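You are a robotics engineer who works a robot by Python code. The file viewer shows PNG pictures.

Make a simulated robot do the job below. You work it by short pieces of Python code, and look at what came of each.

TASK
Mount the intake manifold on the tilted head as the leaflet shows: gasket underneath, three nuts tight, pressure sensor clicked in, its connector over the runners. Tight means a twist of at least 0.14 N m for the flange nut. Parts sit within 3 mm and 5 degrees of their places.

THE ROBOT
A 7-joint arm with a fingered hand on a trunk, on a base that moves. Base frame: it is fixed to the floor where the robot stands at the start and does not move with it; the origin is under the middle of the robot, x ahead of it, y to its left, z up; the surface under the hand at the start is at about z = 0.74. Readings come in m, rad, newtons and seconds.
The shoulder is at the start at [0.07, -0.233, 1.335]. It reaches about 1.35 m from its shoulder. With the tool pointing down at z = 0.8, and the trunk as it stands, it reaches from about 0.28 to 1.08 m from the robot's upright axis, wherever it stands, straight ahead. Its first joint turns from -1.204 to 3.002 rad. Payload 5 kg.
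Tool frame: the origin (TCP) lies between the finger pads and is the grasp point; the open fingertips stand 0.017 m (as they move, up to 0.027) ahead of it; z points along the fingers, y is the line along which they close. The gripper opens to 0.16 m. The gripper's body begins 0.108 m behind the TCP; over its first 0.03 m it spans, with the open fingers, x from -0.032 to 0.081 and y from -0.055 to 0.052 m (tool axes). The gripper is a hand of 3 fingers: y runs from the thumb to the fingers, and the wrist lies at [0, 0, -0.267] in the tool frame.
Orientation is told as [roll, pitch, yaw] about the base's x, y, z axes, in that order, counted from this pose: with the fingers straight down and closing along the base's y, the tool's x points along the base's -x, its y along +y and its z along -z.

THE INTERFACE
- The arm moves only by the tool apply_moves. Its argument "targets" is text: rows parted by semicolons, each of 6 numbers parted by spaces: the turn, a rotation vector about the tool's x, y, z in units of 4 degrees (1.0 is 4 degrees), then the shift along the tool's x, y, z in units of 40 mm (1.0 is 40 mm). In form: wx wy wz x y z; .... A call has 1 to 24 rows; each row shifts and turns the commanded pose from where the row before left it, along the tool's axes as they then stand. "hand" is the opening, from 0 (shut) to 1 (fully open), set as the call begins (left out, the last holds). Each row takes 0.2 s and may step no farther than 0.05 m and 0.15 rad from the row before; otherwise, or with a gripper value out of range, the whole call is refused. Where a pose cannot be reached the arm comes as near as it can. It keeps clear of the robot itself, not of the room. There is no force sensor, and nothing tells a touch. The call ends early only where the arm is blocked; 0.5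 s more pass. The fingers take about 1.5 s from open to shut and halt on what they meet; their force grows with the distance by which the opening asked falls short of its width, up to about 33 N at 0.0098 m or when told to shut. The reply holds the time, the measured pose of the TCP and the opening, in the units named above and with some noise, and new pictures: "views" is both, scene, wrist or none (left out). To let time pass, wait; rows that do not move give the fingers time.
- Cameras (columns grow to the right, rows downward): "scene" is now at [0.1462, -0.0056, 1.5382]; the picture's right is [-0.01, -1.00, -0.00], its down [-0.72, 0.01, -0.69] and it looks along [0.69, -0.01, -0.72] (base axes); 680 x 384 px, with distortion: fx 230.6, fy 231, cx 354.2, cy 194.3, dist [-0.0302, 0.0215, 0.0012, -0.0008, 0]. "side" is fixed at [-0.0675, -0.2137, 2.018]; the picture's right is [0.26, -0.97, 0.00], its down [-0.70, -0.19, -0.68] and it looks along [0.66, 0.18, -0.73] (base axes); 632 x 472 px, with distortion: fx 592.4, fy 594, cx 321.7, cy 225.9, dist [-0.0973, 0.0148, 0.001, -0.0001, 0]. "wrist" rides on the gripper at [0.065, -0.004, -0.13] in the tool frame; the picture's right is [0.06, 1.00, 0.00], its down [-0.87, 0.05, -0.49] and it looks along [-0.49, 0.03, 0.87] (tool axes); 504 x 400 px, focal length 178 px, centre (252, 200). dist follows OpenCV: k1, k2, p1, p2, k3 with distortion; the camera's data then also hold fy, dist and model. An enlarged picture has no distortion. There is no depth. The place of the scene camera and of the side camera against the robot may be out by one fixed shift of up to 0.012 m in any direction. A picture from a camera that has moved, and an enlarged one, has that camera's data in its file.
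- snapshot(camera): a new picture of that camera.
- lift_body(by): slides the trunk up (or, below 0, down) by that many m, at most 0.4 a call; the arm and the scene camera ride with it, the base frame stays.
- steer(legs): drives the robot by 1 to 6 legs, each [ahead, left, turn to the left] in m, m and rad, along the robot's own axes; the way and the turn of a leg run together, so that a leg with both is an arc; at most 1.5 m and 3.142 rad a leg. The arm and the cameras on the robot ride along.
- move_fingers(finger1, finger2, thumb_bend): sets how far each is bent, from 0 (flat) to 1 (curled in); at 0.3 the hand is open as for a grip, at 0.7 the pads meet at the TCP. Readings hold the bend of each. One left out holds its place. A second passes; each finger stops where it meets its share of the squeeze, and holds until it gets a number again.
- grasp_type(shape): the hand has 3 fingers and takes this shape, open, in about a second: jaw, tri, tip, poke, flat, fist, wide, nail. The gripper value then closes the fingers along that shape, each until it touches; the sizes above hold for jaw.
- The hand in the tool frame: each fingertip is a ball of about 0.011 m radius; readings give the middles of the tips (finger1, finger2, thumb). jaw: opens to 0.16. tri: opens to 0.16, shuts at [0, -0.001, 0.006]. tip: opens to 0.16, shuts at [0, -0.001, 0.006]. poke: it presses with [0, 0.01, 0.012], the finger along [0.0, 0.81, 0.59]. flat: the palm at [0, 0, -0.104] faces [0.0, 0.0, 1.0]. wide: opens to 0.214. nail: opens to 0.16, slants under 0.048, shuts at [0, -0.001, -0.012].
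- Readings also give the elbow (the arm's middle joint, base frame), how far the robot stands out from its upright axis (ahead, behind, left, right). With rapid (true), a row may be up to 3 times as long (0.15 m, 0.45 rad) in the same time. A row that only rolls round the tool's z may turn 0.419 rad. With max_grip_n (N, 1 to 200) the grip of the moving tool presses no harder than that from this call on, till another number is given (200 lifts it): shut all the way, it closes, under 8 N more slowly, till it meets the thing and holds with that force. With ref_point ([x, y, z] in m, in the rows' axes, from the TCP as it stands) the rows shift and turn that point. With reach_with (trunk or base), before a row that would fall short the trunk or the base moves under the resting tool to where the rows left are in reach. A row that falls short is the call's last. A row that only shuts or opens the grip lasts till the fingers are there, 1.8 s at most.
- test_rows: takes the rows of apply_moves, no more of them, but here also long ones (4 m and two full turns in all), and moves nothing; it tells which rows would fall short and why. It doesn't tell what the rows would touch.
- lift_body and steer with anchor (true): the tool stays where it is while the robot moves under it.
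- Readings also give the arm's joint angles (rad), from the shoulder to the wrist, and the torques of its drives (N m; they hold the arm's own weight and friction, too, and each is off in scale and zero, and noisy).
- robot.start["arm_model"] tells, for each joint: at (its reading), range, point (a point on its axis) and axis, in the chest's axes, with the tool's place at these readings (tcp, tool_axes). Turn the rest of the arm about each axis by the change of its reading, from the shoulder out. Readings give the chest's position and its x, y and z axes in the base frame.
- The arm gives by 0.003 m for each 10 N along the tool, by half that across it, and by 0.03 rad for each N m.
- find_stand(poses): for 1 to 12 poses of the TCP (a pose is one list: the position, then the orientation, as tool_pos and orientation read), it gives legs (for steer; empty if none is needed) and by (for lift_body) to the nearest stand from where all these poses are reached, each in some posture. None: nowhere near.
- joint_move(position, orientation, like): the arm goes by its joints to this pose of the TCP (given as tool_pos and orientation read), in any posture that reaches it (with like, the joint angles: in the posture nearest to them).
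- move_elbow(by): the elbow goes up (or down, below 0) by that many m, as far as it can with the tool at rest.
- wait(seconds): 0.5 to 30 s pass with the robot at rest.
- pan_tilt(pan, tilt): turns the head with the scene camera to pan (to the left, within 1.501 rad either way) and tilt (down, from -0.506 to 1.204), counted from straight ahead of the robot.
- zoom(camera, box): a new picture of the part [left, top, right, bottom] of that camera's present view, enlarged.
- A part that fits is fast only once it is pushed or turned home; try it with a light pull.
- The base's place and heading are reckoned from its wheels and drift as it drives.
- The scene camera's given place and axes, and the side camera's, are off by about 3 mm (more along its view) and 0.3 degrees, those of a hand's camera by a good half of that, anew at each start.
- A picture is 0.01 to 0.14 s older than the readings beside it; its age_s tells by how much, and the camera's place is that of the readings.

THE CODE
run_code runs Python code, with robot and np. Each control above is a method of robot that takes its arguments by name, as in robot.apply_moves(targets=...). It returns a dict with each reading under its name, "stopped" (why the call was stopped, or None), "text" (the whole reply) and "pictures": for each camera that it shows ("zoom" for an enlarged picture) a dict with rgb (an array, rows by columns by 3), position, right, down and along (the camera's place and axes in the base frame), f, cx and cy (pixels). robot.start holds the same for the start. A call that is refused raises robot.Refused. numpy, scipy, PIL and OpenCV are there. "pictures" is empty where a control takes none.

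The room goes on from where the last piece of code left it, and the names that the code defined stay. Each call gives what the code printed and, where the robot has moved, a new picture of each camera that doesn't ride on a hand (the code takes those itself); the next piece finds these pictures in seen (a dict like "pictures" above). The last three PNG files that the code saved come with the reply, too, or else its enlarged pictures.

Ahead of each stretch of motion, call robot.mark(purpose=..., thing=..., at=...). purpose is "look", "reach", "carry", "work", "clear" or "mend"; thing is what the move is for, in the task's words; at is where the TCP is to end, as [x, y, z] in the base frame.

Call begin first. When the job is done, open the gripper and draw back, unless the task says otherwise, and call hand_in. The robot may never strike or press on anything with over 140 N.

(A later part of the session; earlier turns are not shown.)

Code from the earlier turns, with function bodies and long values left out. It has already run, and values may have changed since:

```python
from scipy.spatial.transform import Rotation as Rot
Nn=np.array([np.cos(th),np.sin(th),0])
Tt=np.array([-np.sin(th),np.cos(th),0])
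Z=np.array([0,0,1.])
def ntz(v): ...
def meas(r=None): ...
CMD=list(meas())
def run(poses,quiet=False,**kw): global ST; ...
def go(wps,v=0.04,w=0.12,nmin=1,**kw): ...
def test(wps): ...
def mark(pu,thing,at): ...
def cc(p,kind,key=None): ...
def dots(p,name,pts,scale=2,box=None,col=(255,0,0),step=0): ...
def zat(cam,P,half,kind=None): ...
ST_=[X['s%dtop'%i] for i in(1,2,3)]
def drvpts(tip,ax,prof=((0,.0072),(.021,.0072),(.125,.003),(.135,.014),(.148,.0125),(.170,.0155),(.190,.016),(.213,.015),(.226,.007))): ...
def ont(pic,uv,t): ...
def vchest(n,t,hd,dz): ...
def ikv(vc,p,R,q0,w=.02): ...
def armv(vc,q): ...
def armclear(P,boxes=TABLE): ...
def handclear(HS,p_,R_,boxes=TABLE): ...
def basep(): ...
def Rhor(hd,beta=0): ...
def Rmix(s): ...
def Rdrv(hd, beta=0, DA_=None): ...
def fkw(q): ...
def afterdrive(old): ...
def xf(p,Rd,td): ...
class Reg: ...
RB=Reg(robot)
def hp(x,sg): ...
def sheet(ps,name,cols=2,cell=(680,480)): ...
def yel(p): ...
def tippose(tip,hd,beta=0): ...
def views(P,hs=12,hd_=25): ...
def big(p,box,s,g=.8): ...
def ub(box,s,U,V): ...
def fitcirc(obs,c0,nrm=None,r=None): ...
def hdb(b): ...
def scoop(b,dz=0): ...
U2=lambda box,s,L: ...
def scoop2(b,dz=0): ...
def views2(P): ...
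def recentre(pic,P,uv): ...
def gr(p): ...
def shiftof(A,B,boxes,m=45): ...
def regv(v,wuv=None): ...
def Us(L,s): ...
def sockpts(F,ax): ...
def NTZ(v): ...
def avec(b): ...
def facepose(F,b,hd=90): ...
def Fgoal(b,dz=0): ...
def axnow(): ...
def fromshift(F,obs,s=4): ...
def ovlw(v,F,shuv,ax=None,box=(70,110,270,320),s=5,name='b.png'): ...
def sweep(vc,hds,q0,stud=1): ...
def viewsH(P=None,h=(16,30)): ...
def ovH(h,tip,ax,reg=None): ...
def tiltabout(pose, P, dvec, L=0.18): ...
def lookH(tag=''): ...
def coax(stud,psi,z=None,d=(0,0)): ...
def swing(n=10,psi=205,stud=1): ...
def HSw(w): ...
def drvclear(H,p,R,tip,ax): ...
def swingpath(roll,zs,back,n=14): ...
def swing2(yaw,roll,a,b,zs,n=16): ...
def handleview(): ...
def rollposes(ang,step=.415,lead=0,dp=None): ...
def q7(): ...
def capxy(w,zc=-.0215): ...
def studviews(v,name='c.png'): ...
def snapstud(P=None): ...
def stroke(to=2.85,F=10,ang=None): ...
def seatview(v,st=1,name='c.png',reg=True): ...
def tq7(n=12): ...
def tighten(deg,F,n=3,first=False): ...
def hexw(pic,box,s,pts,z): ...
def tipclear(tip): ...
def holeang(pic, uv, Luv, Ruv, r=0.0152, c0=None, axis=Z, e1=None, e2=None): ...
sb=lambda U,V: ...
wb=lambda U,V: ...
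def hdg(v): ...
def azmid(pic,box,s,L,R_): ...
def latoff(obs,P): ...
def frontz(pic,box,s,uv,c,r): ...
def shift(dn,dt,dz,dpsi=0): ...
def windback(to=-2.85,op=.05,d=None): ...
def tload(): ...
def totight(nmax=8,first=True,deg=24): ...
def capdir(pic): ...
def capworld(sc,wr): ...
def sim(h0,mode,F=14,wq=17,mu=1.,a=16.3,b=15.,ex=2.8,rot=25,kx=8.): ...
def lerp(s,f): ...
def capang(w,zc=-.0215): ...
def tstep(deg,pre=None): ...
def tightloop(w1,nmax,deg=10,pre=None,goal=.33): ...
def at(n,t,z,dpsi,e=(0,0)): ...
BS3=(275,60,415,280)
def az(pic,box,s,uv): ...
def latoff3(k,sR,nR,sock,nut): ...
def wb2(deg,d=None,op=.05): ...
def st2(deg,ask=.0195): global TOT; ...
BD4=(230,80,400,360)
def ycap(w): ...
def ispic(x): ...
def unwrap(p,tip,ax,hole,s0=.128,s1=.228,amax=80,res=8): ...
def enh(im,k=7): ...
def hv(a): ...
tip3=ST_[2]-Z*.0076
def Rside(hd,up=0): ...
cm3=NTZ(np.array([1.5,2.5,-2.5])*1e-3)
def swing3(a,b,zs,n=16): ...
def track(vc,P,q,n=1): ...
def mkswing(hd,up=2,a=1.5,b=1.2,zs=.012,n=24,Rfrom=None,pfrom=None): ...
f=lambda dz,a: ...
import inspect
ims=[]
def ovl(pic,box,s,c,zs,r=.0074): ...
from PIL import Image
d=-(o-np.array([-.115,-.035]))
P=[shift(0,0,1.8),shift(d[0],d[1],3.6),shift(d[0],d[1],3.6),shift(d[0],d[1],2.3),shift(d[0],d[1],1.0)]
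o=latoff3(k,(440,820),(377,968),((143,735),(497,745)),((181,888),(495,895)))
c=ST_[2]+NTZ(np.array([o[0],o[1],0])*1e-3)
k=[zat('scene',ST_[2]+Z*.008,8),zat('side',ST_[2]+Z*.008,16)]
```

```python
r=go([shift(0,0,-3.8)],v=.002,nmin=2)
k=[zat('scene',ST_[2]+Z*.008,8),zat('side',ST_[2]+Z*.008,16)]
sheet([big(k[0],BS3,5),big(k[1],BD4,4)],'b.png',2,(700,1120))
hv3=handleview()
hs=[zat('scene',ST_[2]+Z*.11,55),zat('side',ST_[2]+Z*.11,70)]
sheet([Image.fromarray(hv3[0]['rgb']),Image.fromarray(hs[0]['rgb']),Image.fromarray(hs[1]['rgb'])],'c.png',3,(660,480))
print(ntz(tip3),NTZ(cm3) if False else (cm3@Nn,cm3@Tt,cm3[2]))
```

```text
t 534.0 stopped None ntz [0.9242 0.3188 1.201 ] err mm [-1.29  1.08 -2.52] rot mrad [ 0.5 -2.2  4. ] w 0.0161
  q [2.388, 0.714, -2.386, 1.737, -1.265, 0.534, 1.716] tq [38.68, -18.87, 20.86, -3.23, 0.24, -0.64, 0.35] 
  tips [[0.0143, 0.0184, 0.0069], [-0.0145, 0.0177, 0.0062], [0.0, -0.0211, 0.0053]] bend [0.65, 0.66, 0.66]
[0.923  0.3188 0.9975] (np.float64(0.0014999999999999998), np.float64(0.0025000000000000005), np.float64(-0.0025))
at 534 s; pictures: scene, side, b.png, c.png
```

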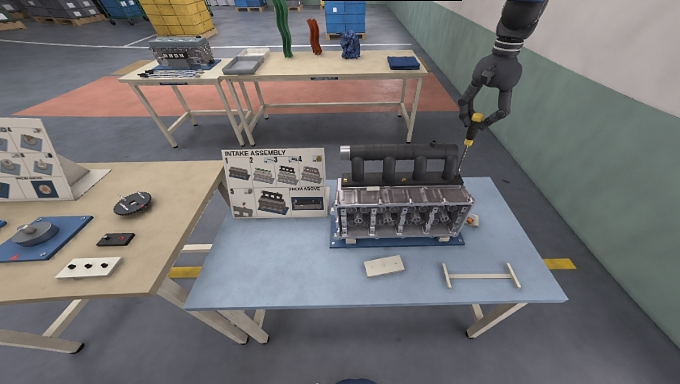

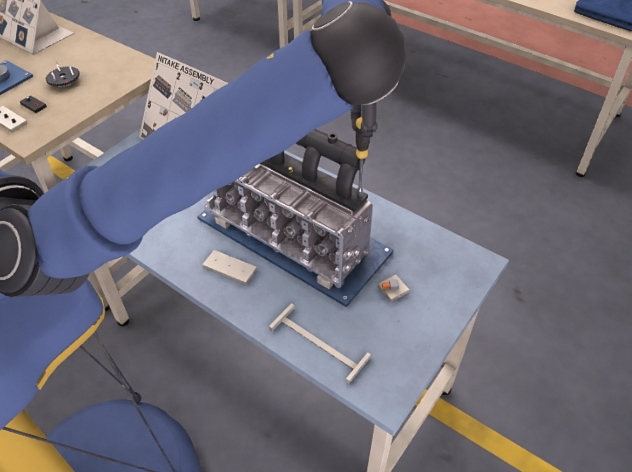

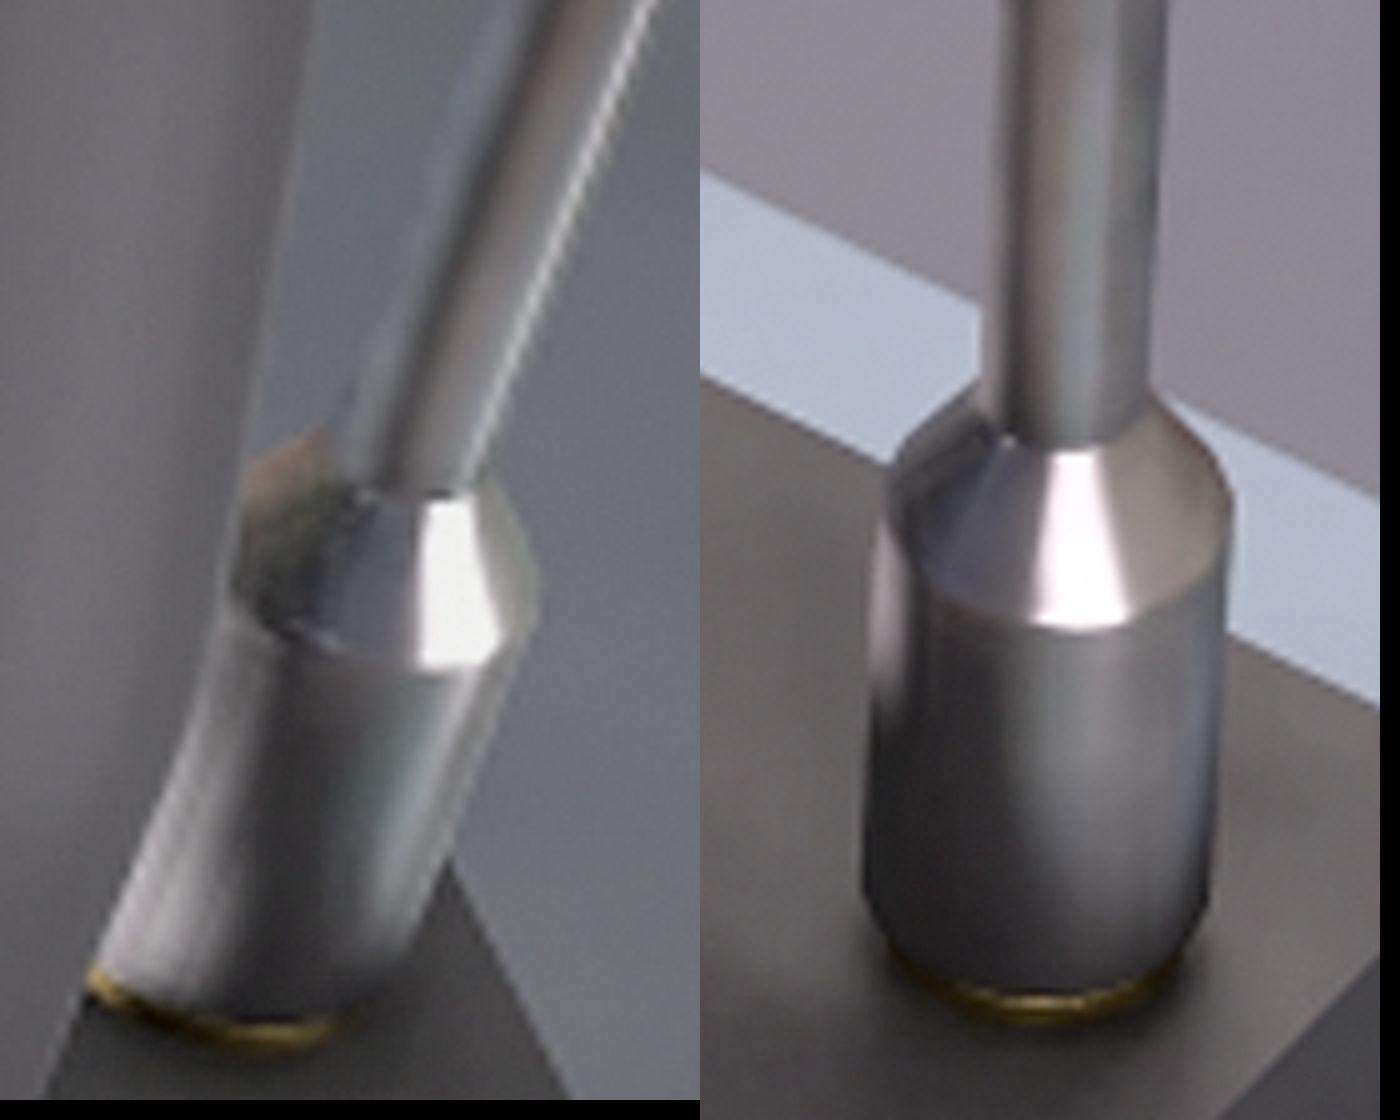

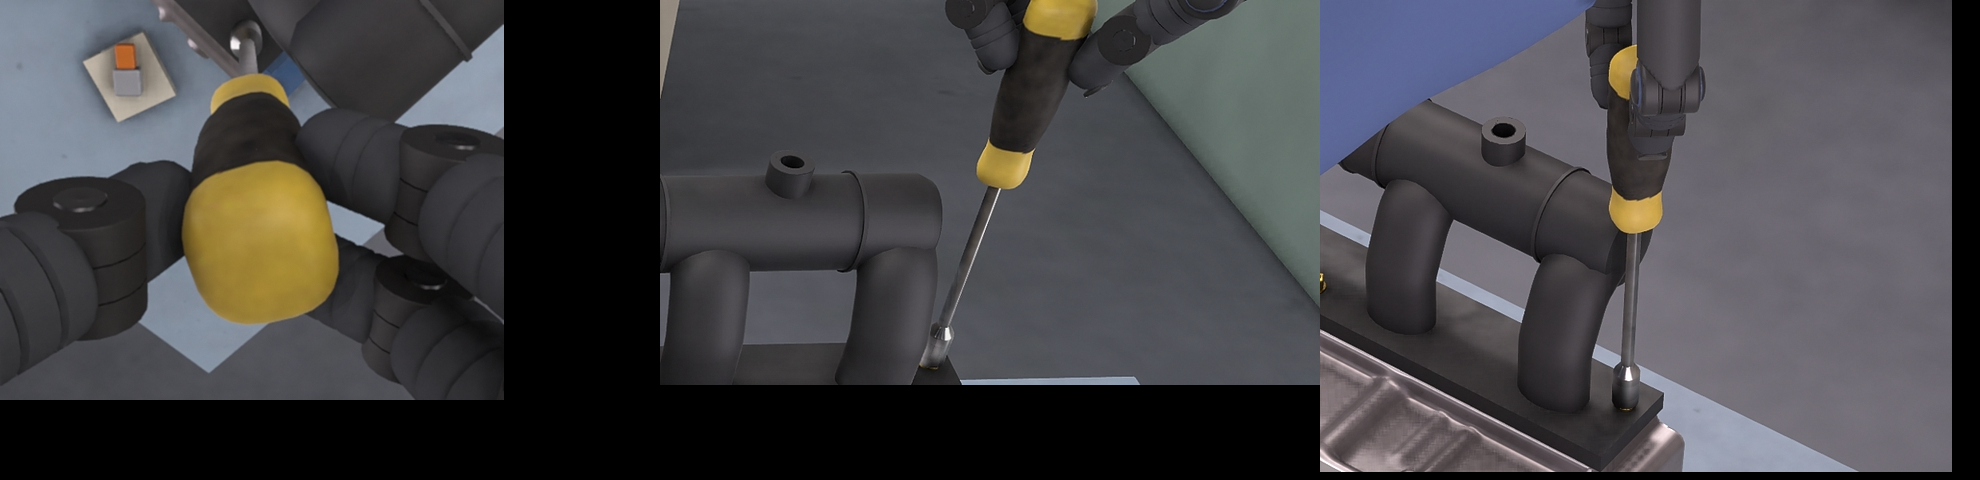

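```python
print(capxy(hv3[0]),capang(hv3[0]),hdg(CMD[1][:,0]),hdg(meas()[1][:,0]))
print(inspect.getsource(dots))
pts=drvpts(tip3,Z)
ims=[dots(p,pts) for p in hs]
print(type(ims[0]))
```

```text
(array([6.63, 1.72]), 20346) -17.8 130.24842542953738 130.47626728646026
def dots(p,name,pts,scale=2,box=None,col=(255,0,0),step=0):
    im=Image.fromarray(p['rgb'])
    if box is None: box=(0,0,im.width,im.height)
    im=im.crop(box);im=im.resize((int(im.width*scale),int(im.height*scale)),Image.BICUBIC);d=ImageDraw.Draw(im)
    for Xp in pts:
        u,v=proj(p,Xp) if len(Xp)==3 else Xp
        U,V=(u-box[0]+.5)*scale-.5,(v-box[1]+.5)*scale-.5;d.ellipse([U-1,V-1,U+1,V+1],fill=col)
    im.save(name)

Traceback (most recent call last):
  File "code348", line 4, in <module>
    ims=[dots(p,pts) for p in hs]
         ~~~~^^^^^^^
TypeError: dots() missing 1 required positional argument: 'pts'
at 534 s; pictures: none, as the robot has not moved
```

```python
hs=[zat('scene',ST_[2]+Z*.13,60),zat('side',ST_[2]+Z*.13,70)]
dots(hs[0],'a.png',pts,scale=2);dots(hs[1],'b.png',pts,scale=2)
for hd in (50,55,58):
    wp=mkswing(hd,up=2,Rfrom=CMD[1],pfrom=CMD[0])
    print(hd,[drvclear(HSw(.105),p+cm3,R,tip3,Z) for p,R in wp])
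    print([handclear(HSw(.105),p+cm3,R) for p,R in wp[-8:]])
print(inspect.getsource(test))
```

```text
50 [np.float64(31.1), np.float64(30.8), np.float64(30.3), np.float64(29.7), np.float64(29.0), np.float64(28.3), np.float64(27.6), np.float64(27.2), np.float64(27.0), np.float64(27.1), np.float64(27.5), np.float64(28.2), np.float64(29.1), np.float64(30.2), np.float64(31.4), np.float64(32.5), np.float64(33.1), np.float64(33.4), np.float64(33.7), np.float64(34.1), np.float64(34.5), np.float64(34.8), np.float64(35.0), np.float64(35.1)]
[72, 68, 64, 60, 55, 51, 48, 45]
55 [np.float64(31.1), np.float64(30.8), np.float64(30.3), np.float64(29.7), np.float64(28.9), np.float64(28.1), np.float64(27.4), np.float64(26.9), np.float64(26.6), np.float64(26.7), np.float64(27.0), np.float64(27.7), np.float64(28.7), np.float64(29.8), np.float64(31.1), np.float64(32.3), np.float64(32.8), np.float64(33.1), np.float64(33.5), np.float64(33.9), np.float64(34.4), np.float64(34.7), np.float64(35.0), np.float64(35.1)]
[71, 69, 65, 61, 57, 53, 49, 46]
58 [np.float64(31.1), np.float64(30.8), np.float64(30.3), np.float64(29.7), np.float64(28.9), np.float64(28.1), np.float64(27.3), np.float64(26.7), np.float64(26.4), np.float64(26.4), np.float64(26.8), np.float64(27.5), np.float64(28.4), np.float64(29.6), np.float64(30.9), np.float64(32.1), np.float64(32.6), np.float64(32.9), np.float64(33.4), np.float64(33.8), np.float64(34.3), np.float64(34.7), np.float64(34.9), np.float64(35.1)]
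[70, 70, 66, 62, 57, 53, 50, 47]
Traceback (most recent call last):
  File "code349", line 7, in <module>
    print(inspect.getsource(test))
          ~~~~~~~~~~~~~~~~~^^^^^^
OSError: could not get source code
at 534 s; pictures: a.png, b.png
```

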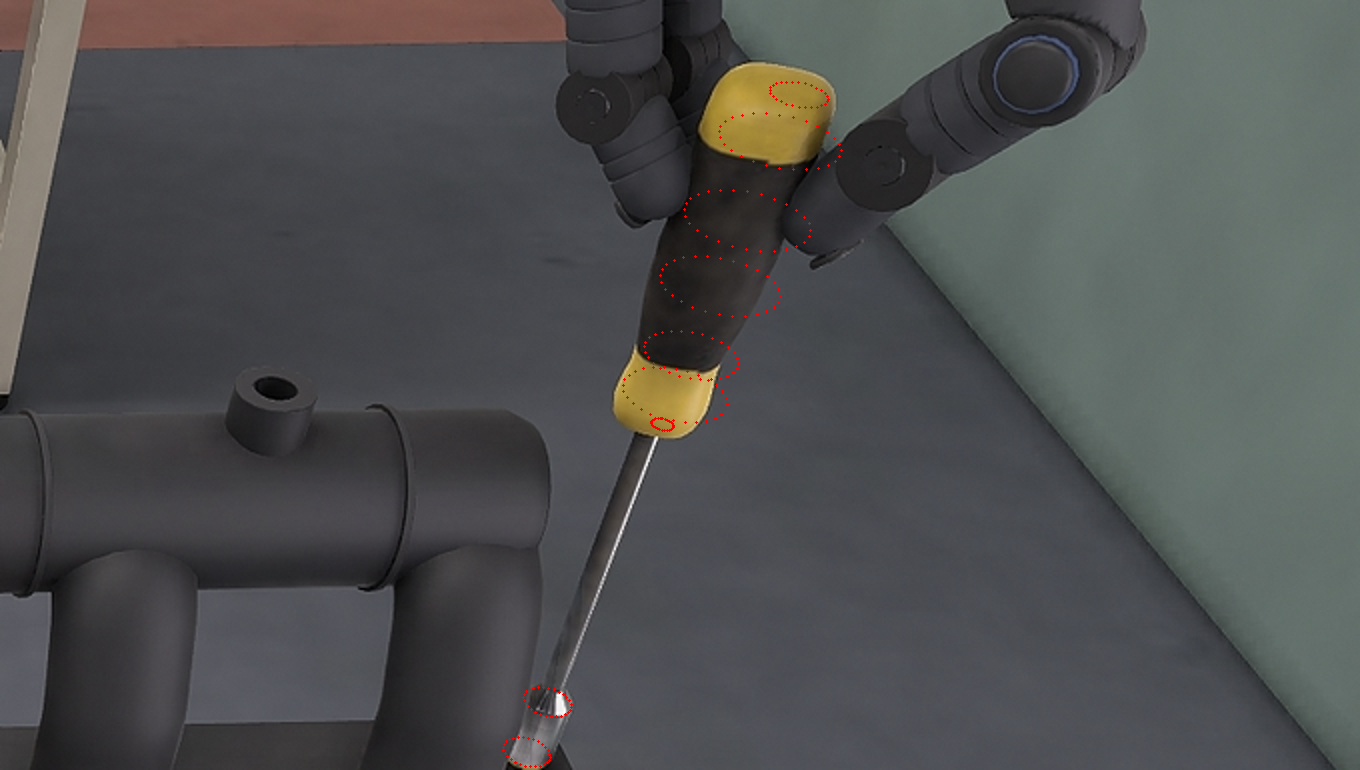

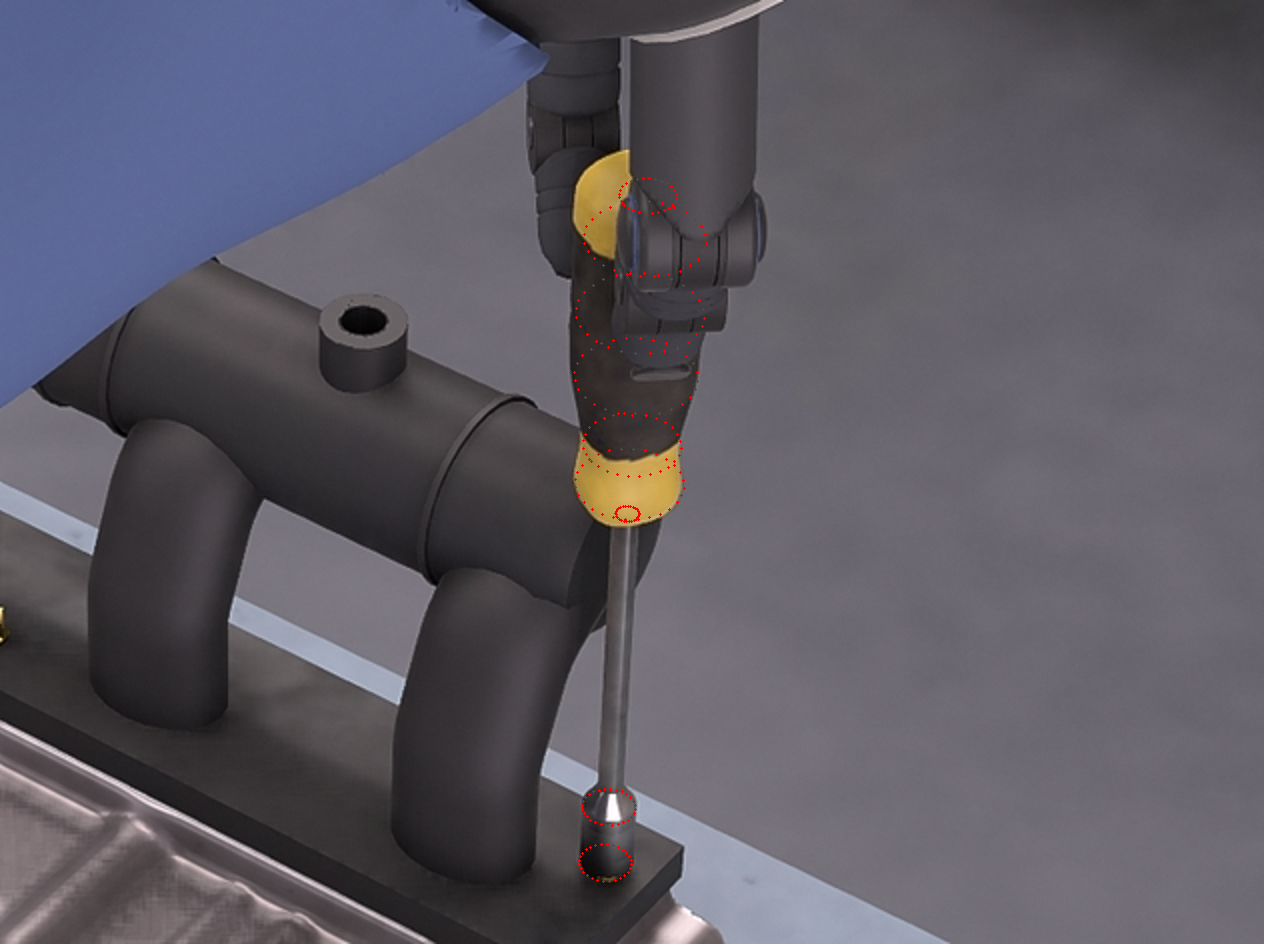

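```python
r=go([shift(-3,-3,0)],v=.002,nmin=2)
wp=mkswing(56,up=2,Rfrom=CMD[1],pfrom=CMD[0])
print(test(wp[3::4]))
hs=[zat('scene',ST_[2]+Z*.13,60),zat('side',ST_[2]+Z*.13,70)]
dots(hs[0],'a.png',pts,scale=2);dots(hs[1],'b.png',pts,scale=2)
print([round(np.degrees(np.linalg.norm(Rot.from_matrix(a[1].T@b[1]).as_rotvec())),1) for a,b in zip([CMD]+wp[:-1],wp)])
```

```text
t 534.9 stopped None ntz [0.9232 0.3157 1.2015] err mm [ 0.69  1.02 -2.02] rot mrad [ 1.3 -1.5  4. ] w 0.0162
  q [2.396, 0.714, -2.402, 1.738, -1.257, 0.539, 1.712] tq [38.34, -18.2, 20.99, -2.81, 0.26, -0.52, 0.6] 
  tips [[0.0143, 0.0184, 0.0069], [-0.0145, 0.0177, 0.0062], [0.0, -0.0211, 0.0053]] bend [0.66, 0.66, 0.66]
23 every row is in reach
fingertips at the last pose, as now bent (base frame): [[0.96, 0.013, 1.163], [0.959, 0.011, 1.193], [0.983, -0.02, 1.178]]
None
[np.float64(6.8), np.float64(6.9), np.float64(6.9), np.float64(6.9), np.float64(6.8), np.float64(6.7), np.float64(6.7), np.float64(6.6), np.float64(6.5), np.float64(6.4), np.float64(6.3), np.float64(6.2), np.float64(6.1), np.float64(6.0), np.float64(5.9), np.float64(5.8), np.float64(5.6), np.float64(5.5), np.float64(5.4), np.float64(5.3), np.float64(5.1), np.float64(5.0), np.float64(4.8), np.float64(4.7)]
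at 535 s; pictures: scene, side, a.png, b.png
```

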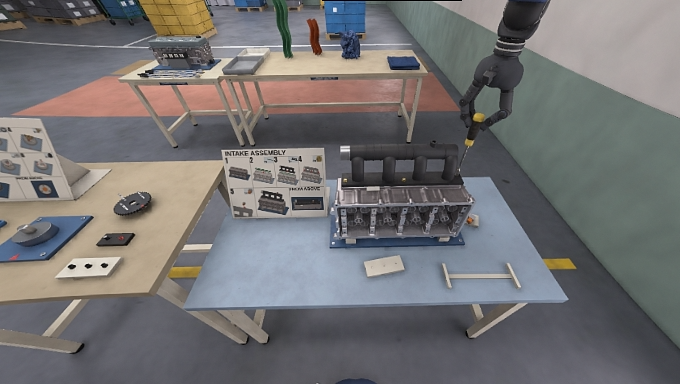

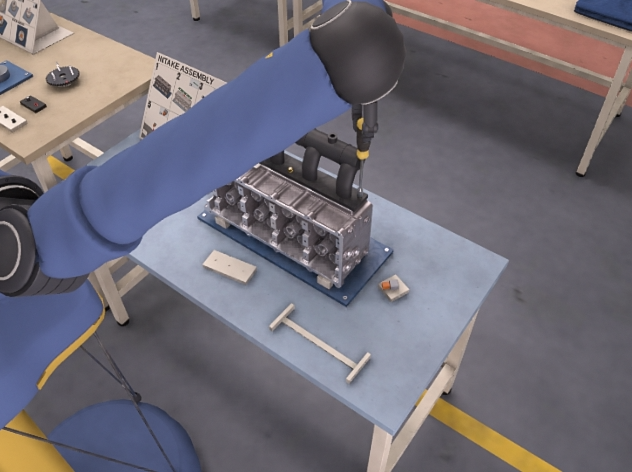

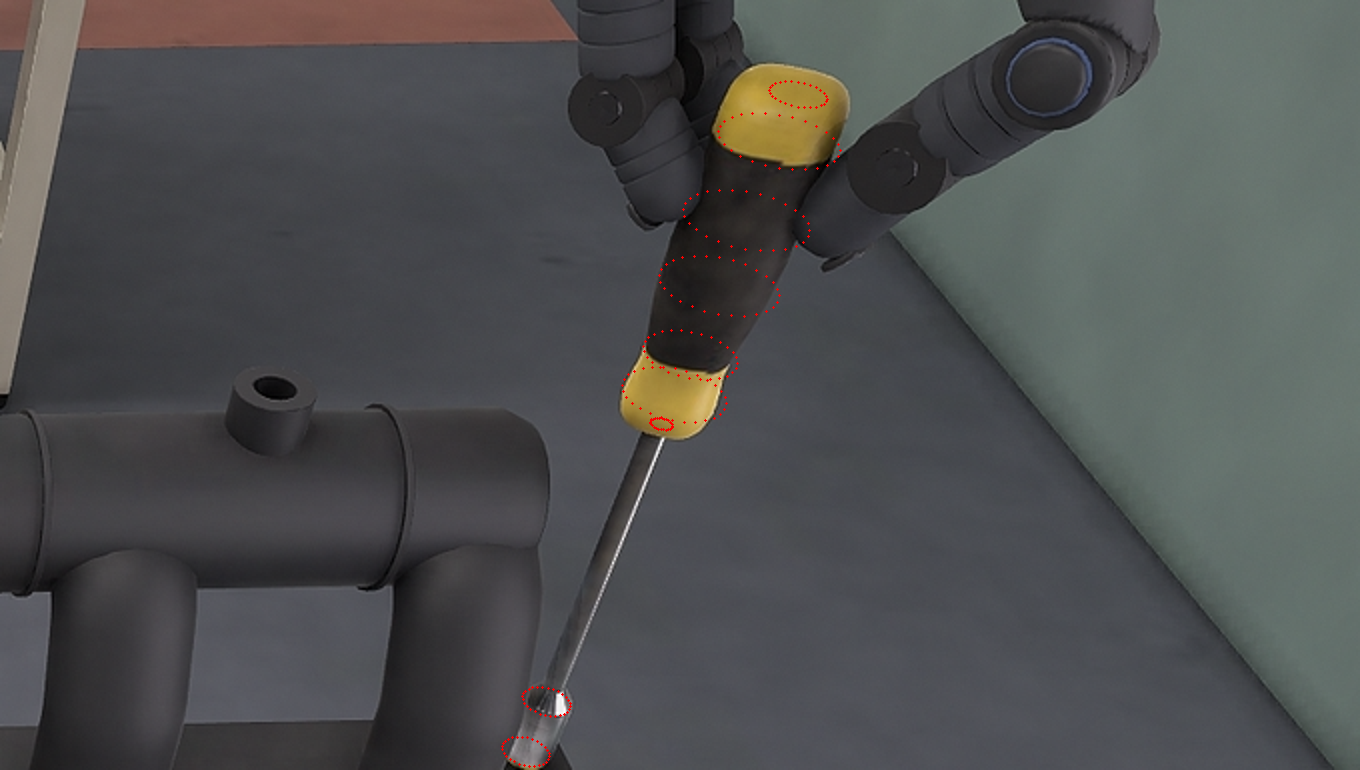

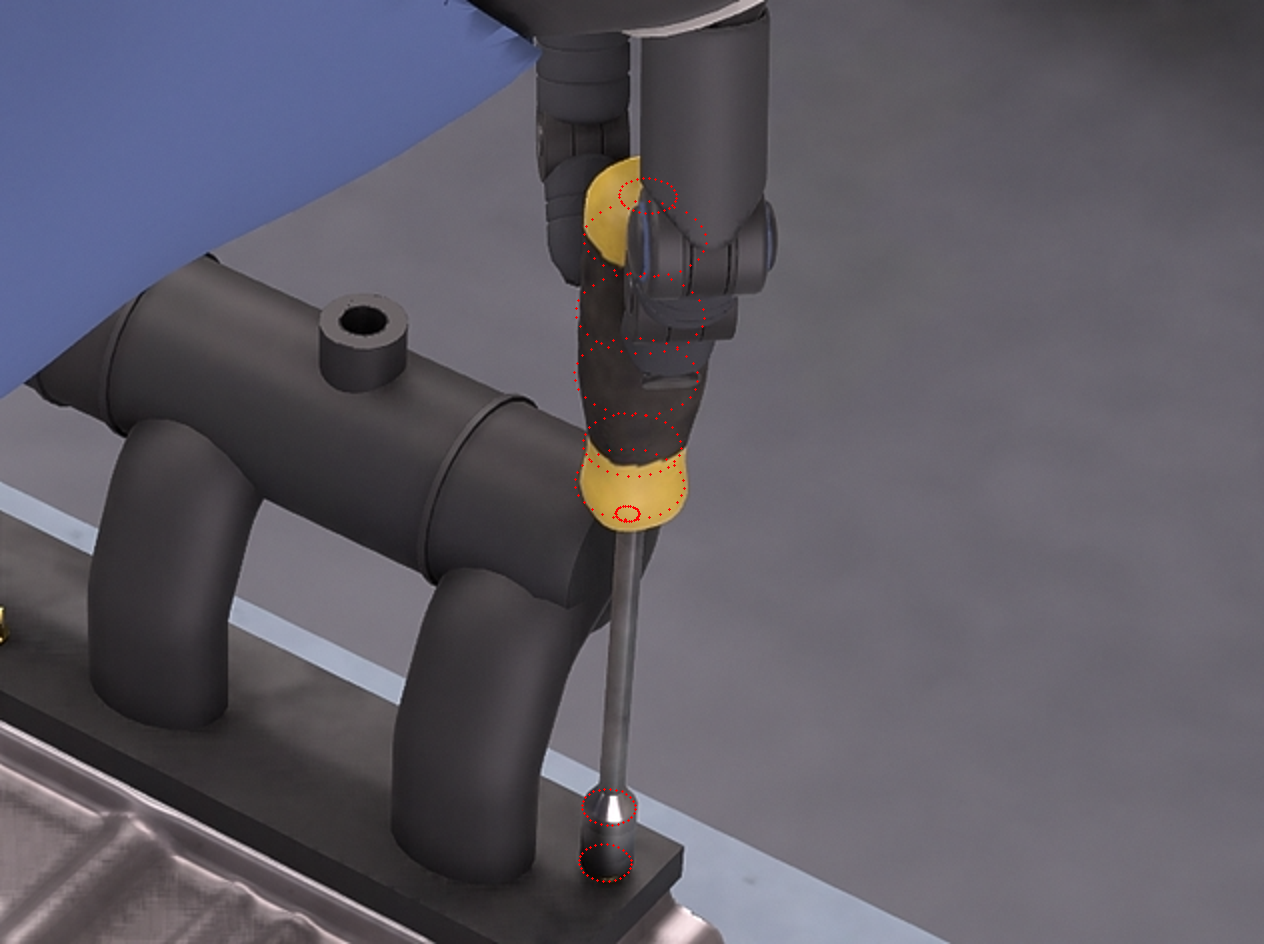

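```python
mark('reach','nut driver',wp[-1][0])
r=run([(CMD[0],CMD[1])]*4,hand=.042/.16)
hs=[zat('scene',ST_[2]+Z*.13,60),zat('side',ST_[2]+Z*.13,70)]
dots(hs[0],'a.png',pts,scale=1.5);dots(hs[1],'b.png',pts,scale=1.5)
hv4=handleview();print(capxy(hv4[0]),capang(hv4[0]))
Image.fromarray(hv4[0]['rgb']).save('c.png')
```

```text
t 536.9 stopped None ntz [0.9234 0.3161 1.201 ] err mm [ 0.89  1.4  -2.52] rot mrad [ 1.3 -1.5  4. ] w 0.041
  q [2.396, 0.714, -2.4, 1.738, -1.255, 0.538, 1.714] tq [39.96, -18.07, 21.09, -4.46, 0.23, -0.58, 0.29] 
  tips [[0.0148, 0.0326, 0.0056], [-0.0143, 0.0309, 0.006], [0.001, -0.0337, 0.005]] bend [0.6, 0.6, 0.6]
(array([ 8.18, -1.08]), 21025) -15.6
at 537 s; pictures: scene, side, a.png, b.png, c.png
```

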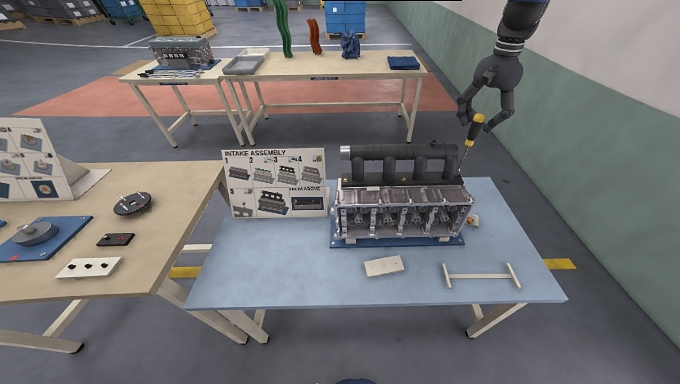

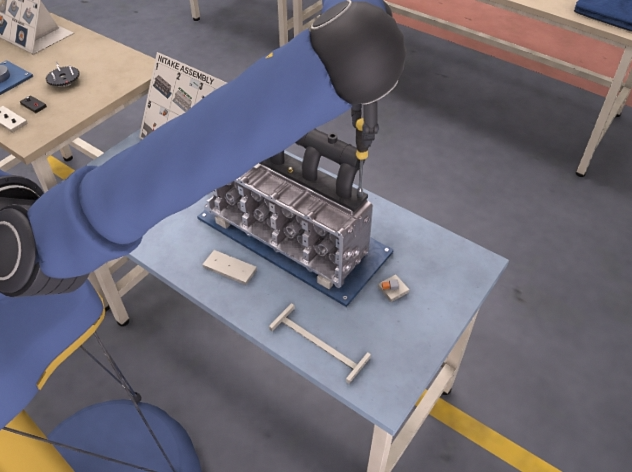

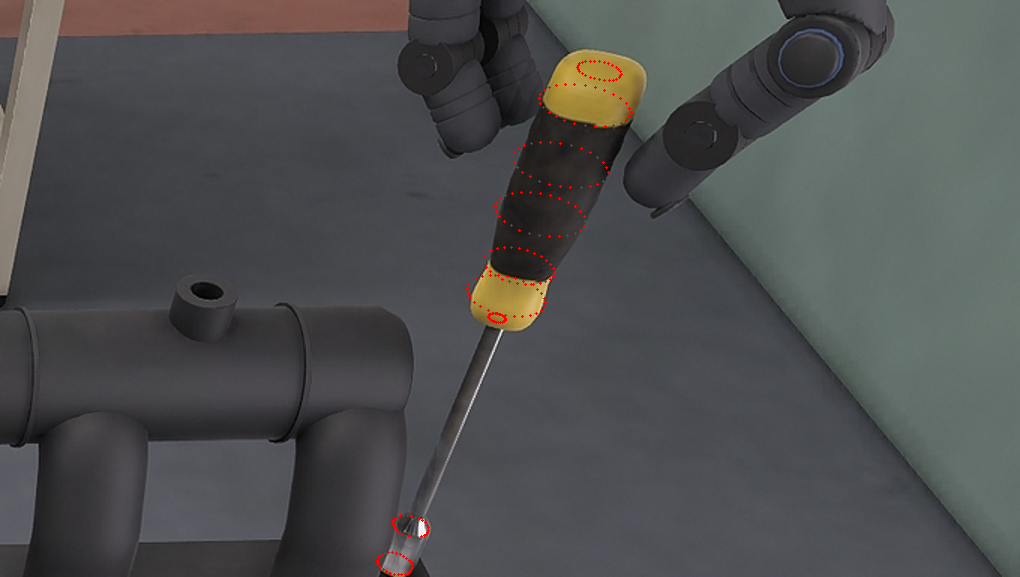

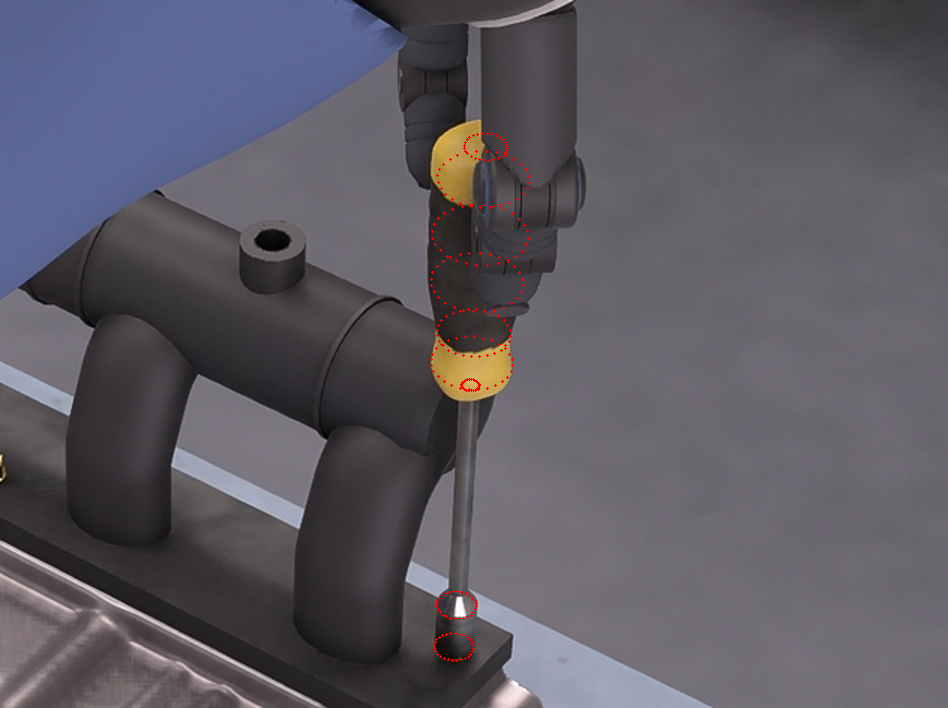

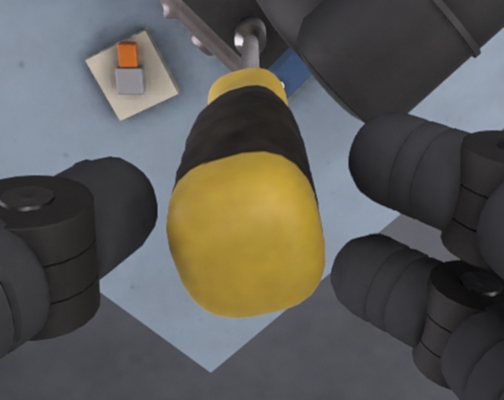

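```python
wp=mkswing(56,up=2,Rfrom=CMD[1],pfrom=CMD[0],n=23)
r=run([(CMD[0],CMD[1])]+wp,hand=.105/.16)
hs=[zat('scene',ST_[2]+Z*.13,70),zat('side',ST_[2]+Z*.13,80)]
dots(hs[0],'a.png',pts,scale=1.5);dots(hs[1],'b.png',pts,scale=1.5)
w=RB.snapshot(camera='wrist')['pictures']['wrist']
dots(cc(w,'wrist'),'c.png',pts,scale=2)
```

```text
t 543.4 stopped None ntz [0.9165 0.3131 1.1789] err mm [-1.14  2.64 -0.84] rot mrad [-6.4 -1.5  7.4] w 0.104
  q [1.777, 1.464, -2.159, 1.925, 0.333, 0.555, -0.124] tq [20.83, -9.77, 25.89, 6.52, 3.78, -0.45, 0.48] 
  tips [[0.0145, 0.0631, 0.0064], [-0.0148, 0.0624, 0.0076], [0.0002, -0.0644, 0.0047]] bend [0.44, 0.44, 0.45]
at 543 s; pictures: scene, side, a.png, b.png, c.png
```

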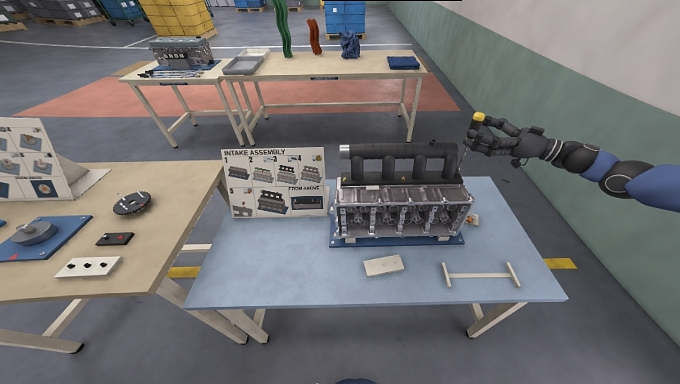

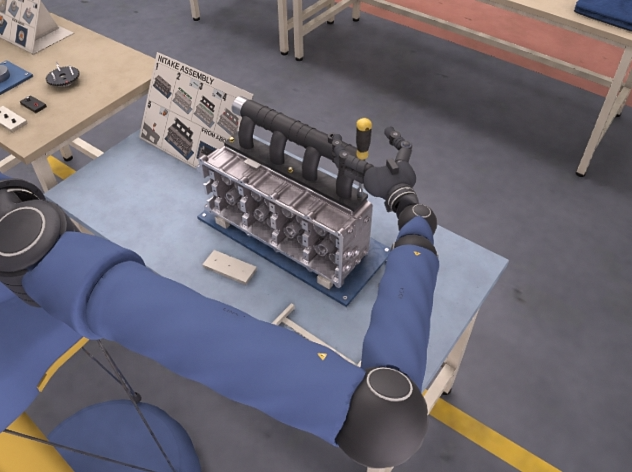

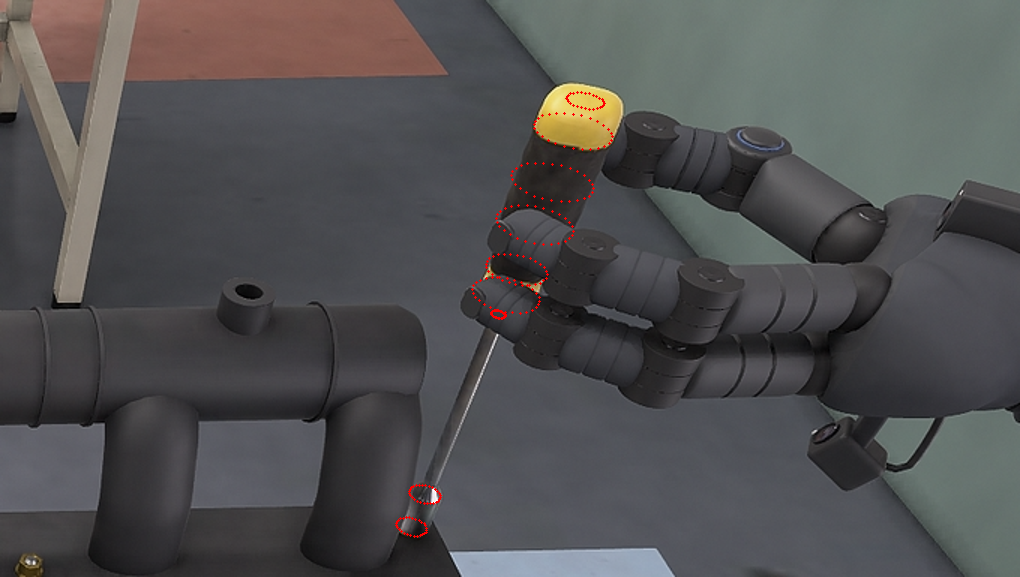

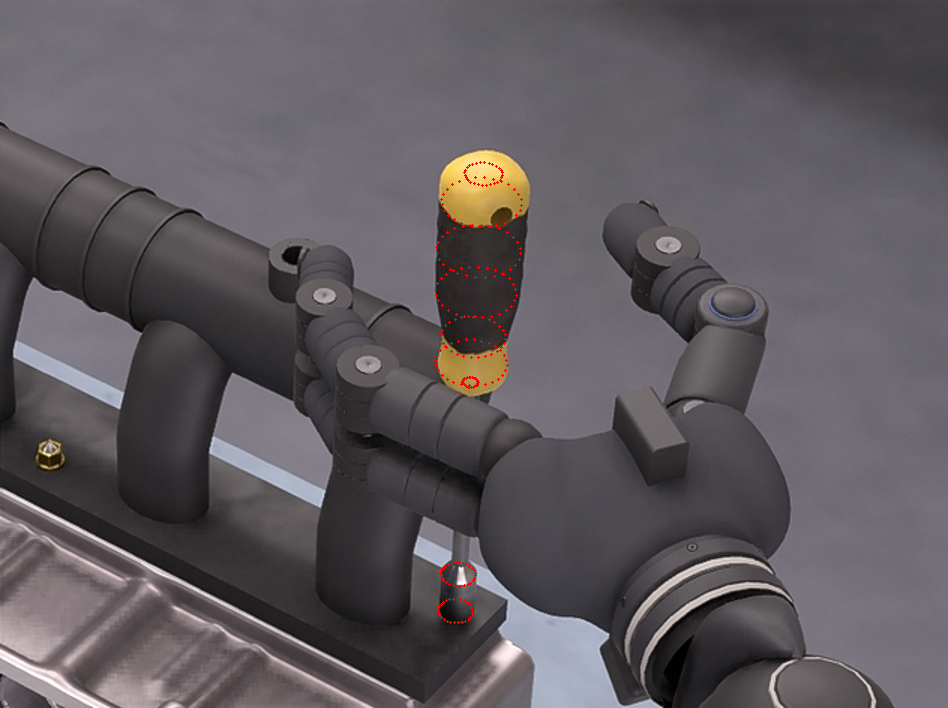

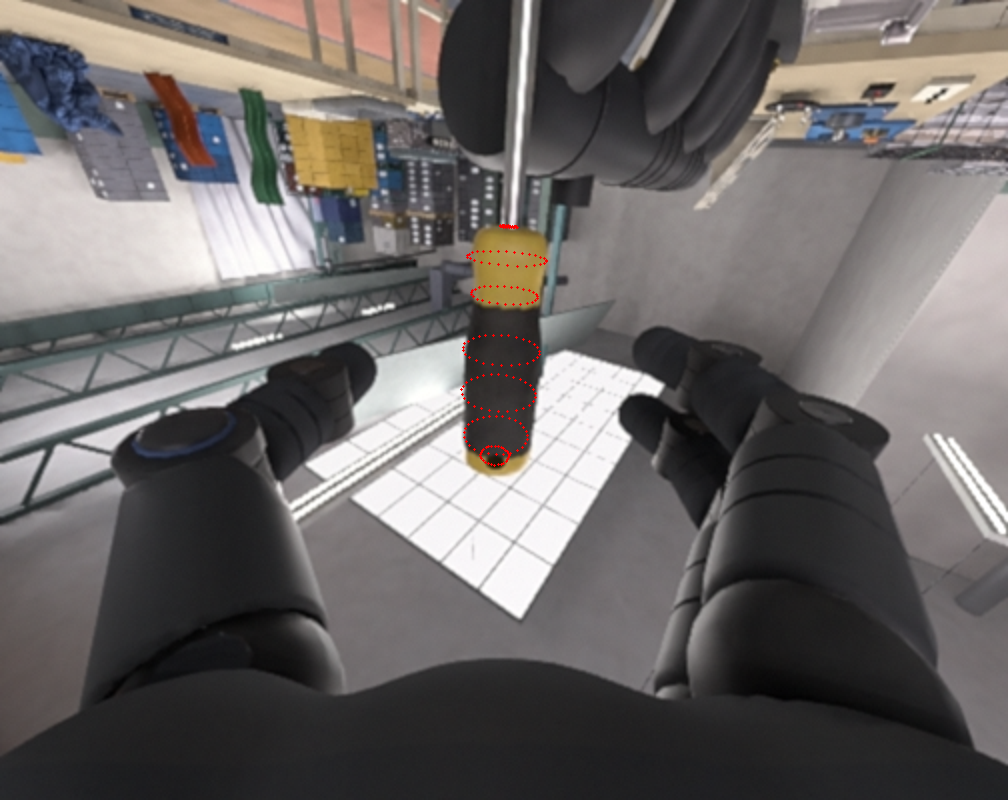

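```python
pG=(CMD[0]+CMD[1][:,2]*.003,CMD[1])
r=run([pG,pG,pG],hand=0,max_grip_n=20)
r=run([pG,pG])
w=RB.snapshot(camera='wrist')['pictures']['wrist']
hs=[zat('scene',ST_[2]+Z*.13,70),zat('side',ST_[2]+Z*.13,80)]
dots(hs[0],'a.png',pts,scale=1.5);dots(hs[1],'b.png',pts,scale=1.5)
dots(cc(w,'wrist'),'c.png',pts,scale=2)
```

```text
t 544.5 stopped None ntz [0.9195 0.3159 1.1791] err mm [ 0.19  2.9  -0.74] rot mrad [-4.2 -2.   3.4] w 0.0873
  q [1.773, 1.457, -2.159, 1.925, 0.337, 0.548, -0.122] tq [22.97, -8.52, 25.22, 7.61, 3.72, -0.46, 0.4] 
  tips [[0.0144, 0.0498, 0.0054], [-0.0149, 0.0521, 0.0069], [-0.0001, -0.057, 0.0049]] bend [0.5, 0.49, 0.47]
t 545.4 stopped None ntz [0.9195 0.3159 1.1791] err mm [ 0.19  2.9  -0.74] rot mrad [-4.2 -2.1  3.4] w 0.0595
  q [1.773, 1.457, -2.159, 1.925, 0.337, 0.548, -0.122] tq [23.05, -8.28, 24.39, 8.14, 3.87, -0.27, 0.37] 
  tips [[0.0153, 0.0364, 0.0069], [-0.0148, 0.0389, 0.0072], [-0.0005, -0.0458, 0.0051]] bend [0.57, 0.56, 0.54]
at 546 s; pictures: scene, side, a.png, b.png, c.png
```

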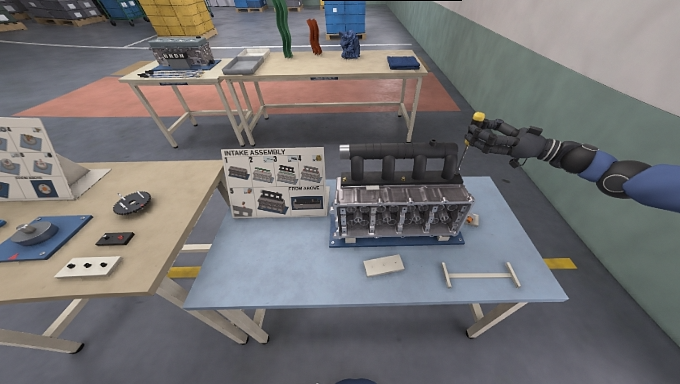

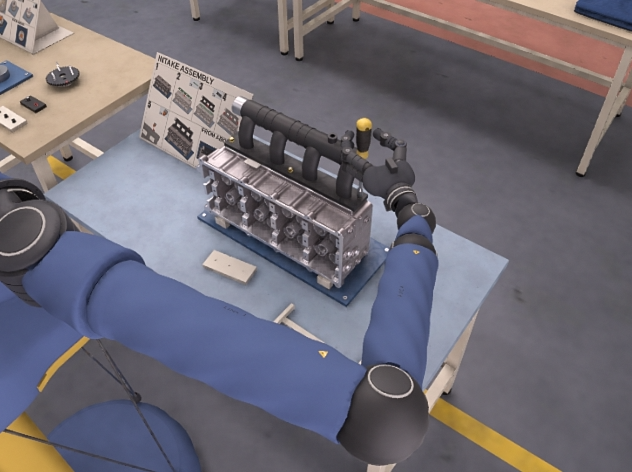

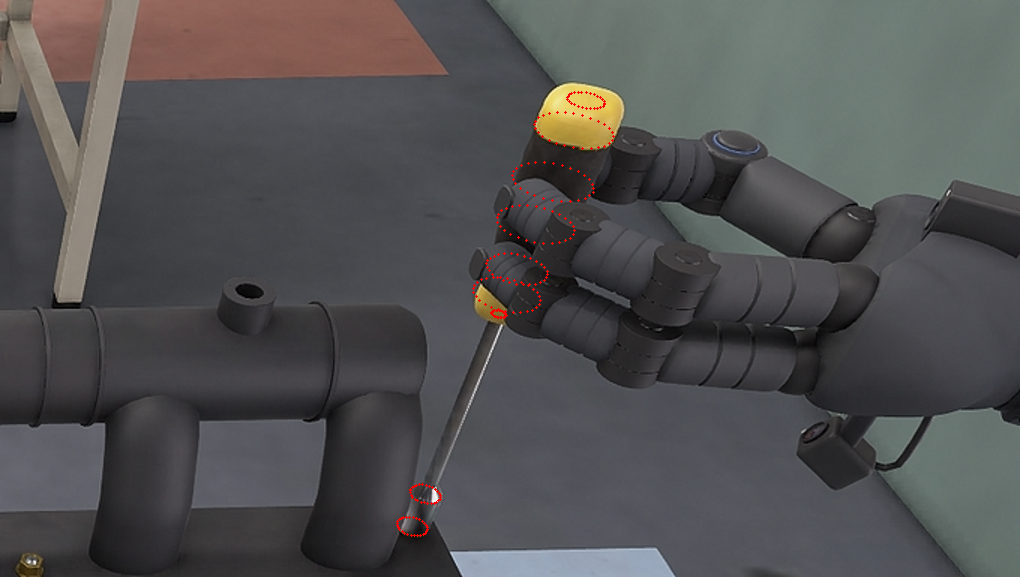

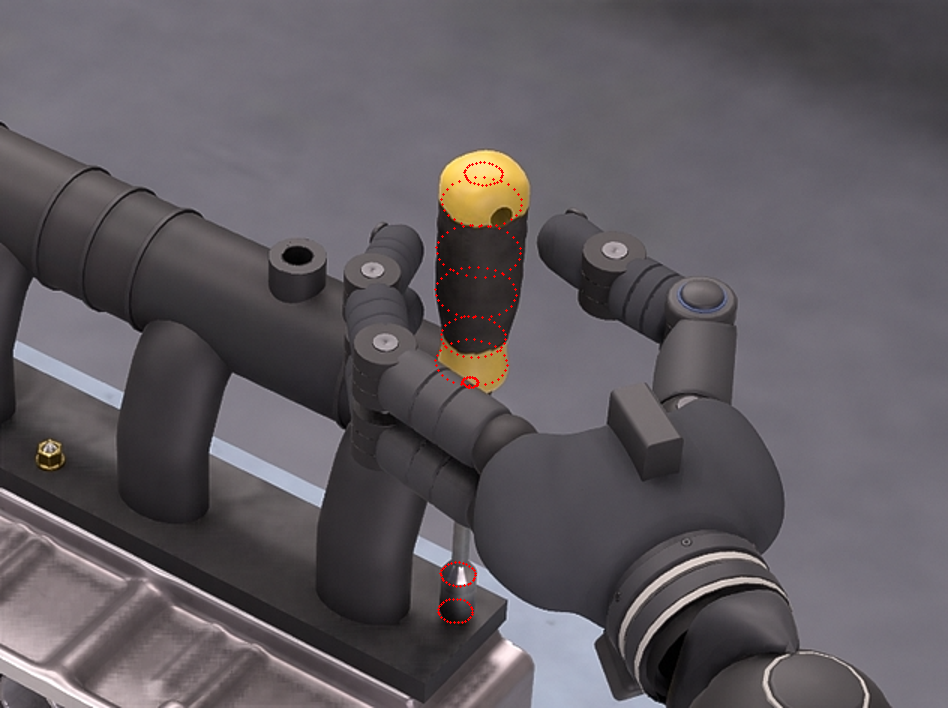

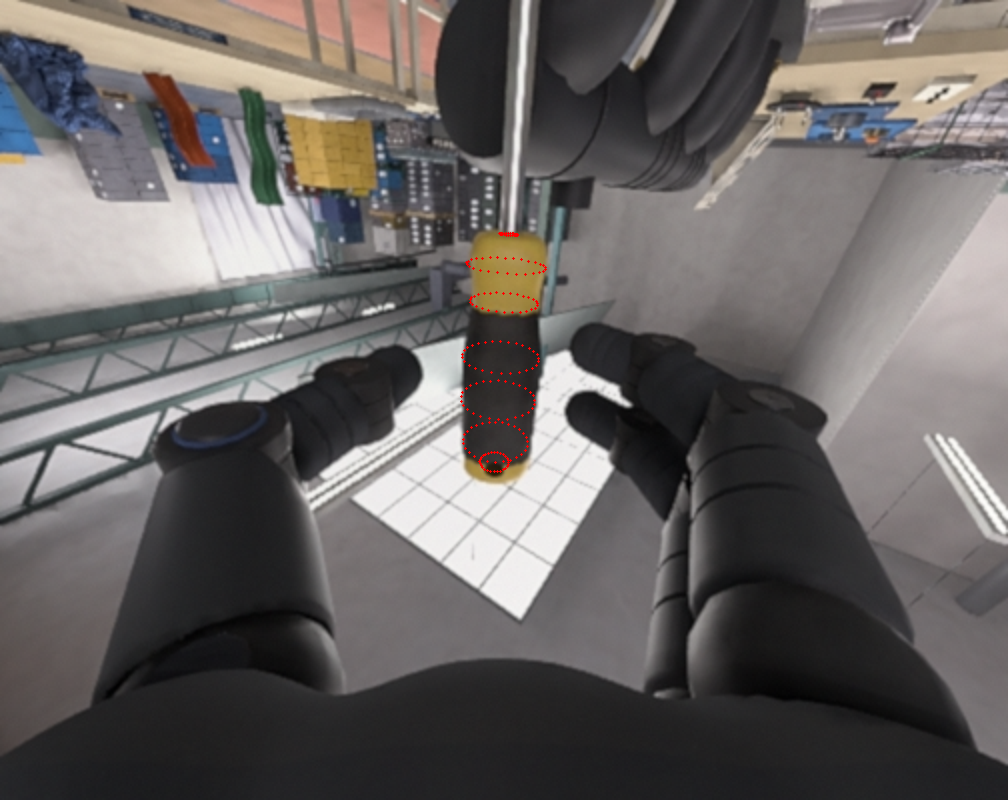

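```python
r=run([pG]*9)
w=RB.snapshot(camera='wrist')['pictures']['wrist']
hs=[zat('scene',ST_[2]+Z*.13,70),zat('side',ST_[2]+Z*.13,80)]
dots(hs[0],'a.png',pts,scale=1.5);dots(hs[1],'b.png',pts,scale=1.5)
dots(cc(w,'wrist'),'c.png',pts,scale=2)
```

```text
t 548.3 stopped None ntz [0.9195 0.3159 1.1791] err mm [ 0.19  2.9  -0.74] rot mrad [-6.2 -1.3  3.4] w 0.0255
  q [1.773, 1.457, -2.159, 1.925, 0.337, 0.548, -0.122] tq [22.47, -7.77, 26.12, 8.31, 3.84, -0.4, 0.41] 
  tips [[0.0144, 0.0223, 0.0059], [-0.0149, 0.0218, 0.0055], [-0.0005, -0.0258, 0.0048]] bend [0.65, 0.64, 0.63]
at 548 s; pictures: scene, side, a.png, b.png, c.png
```

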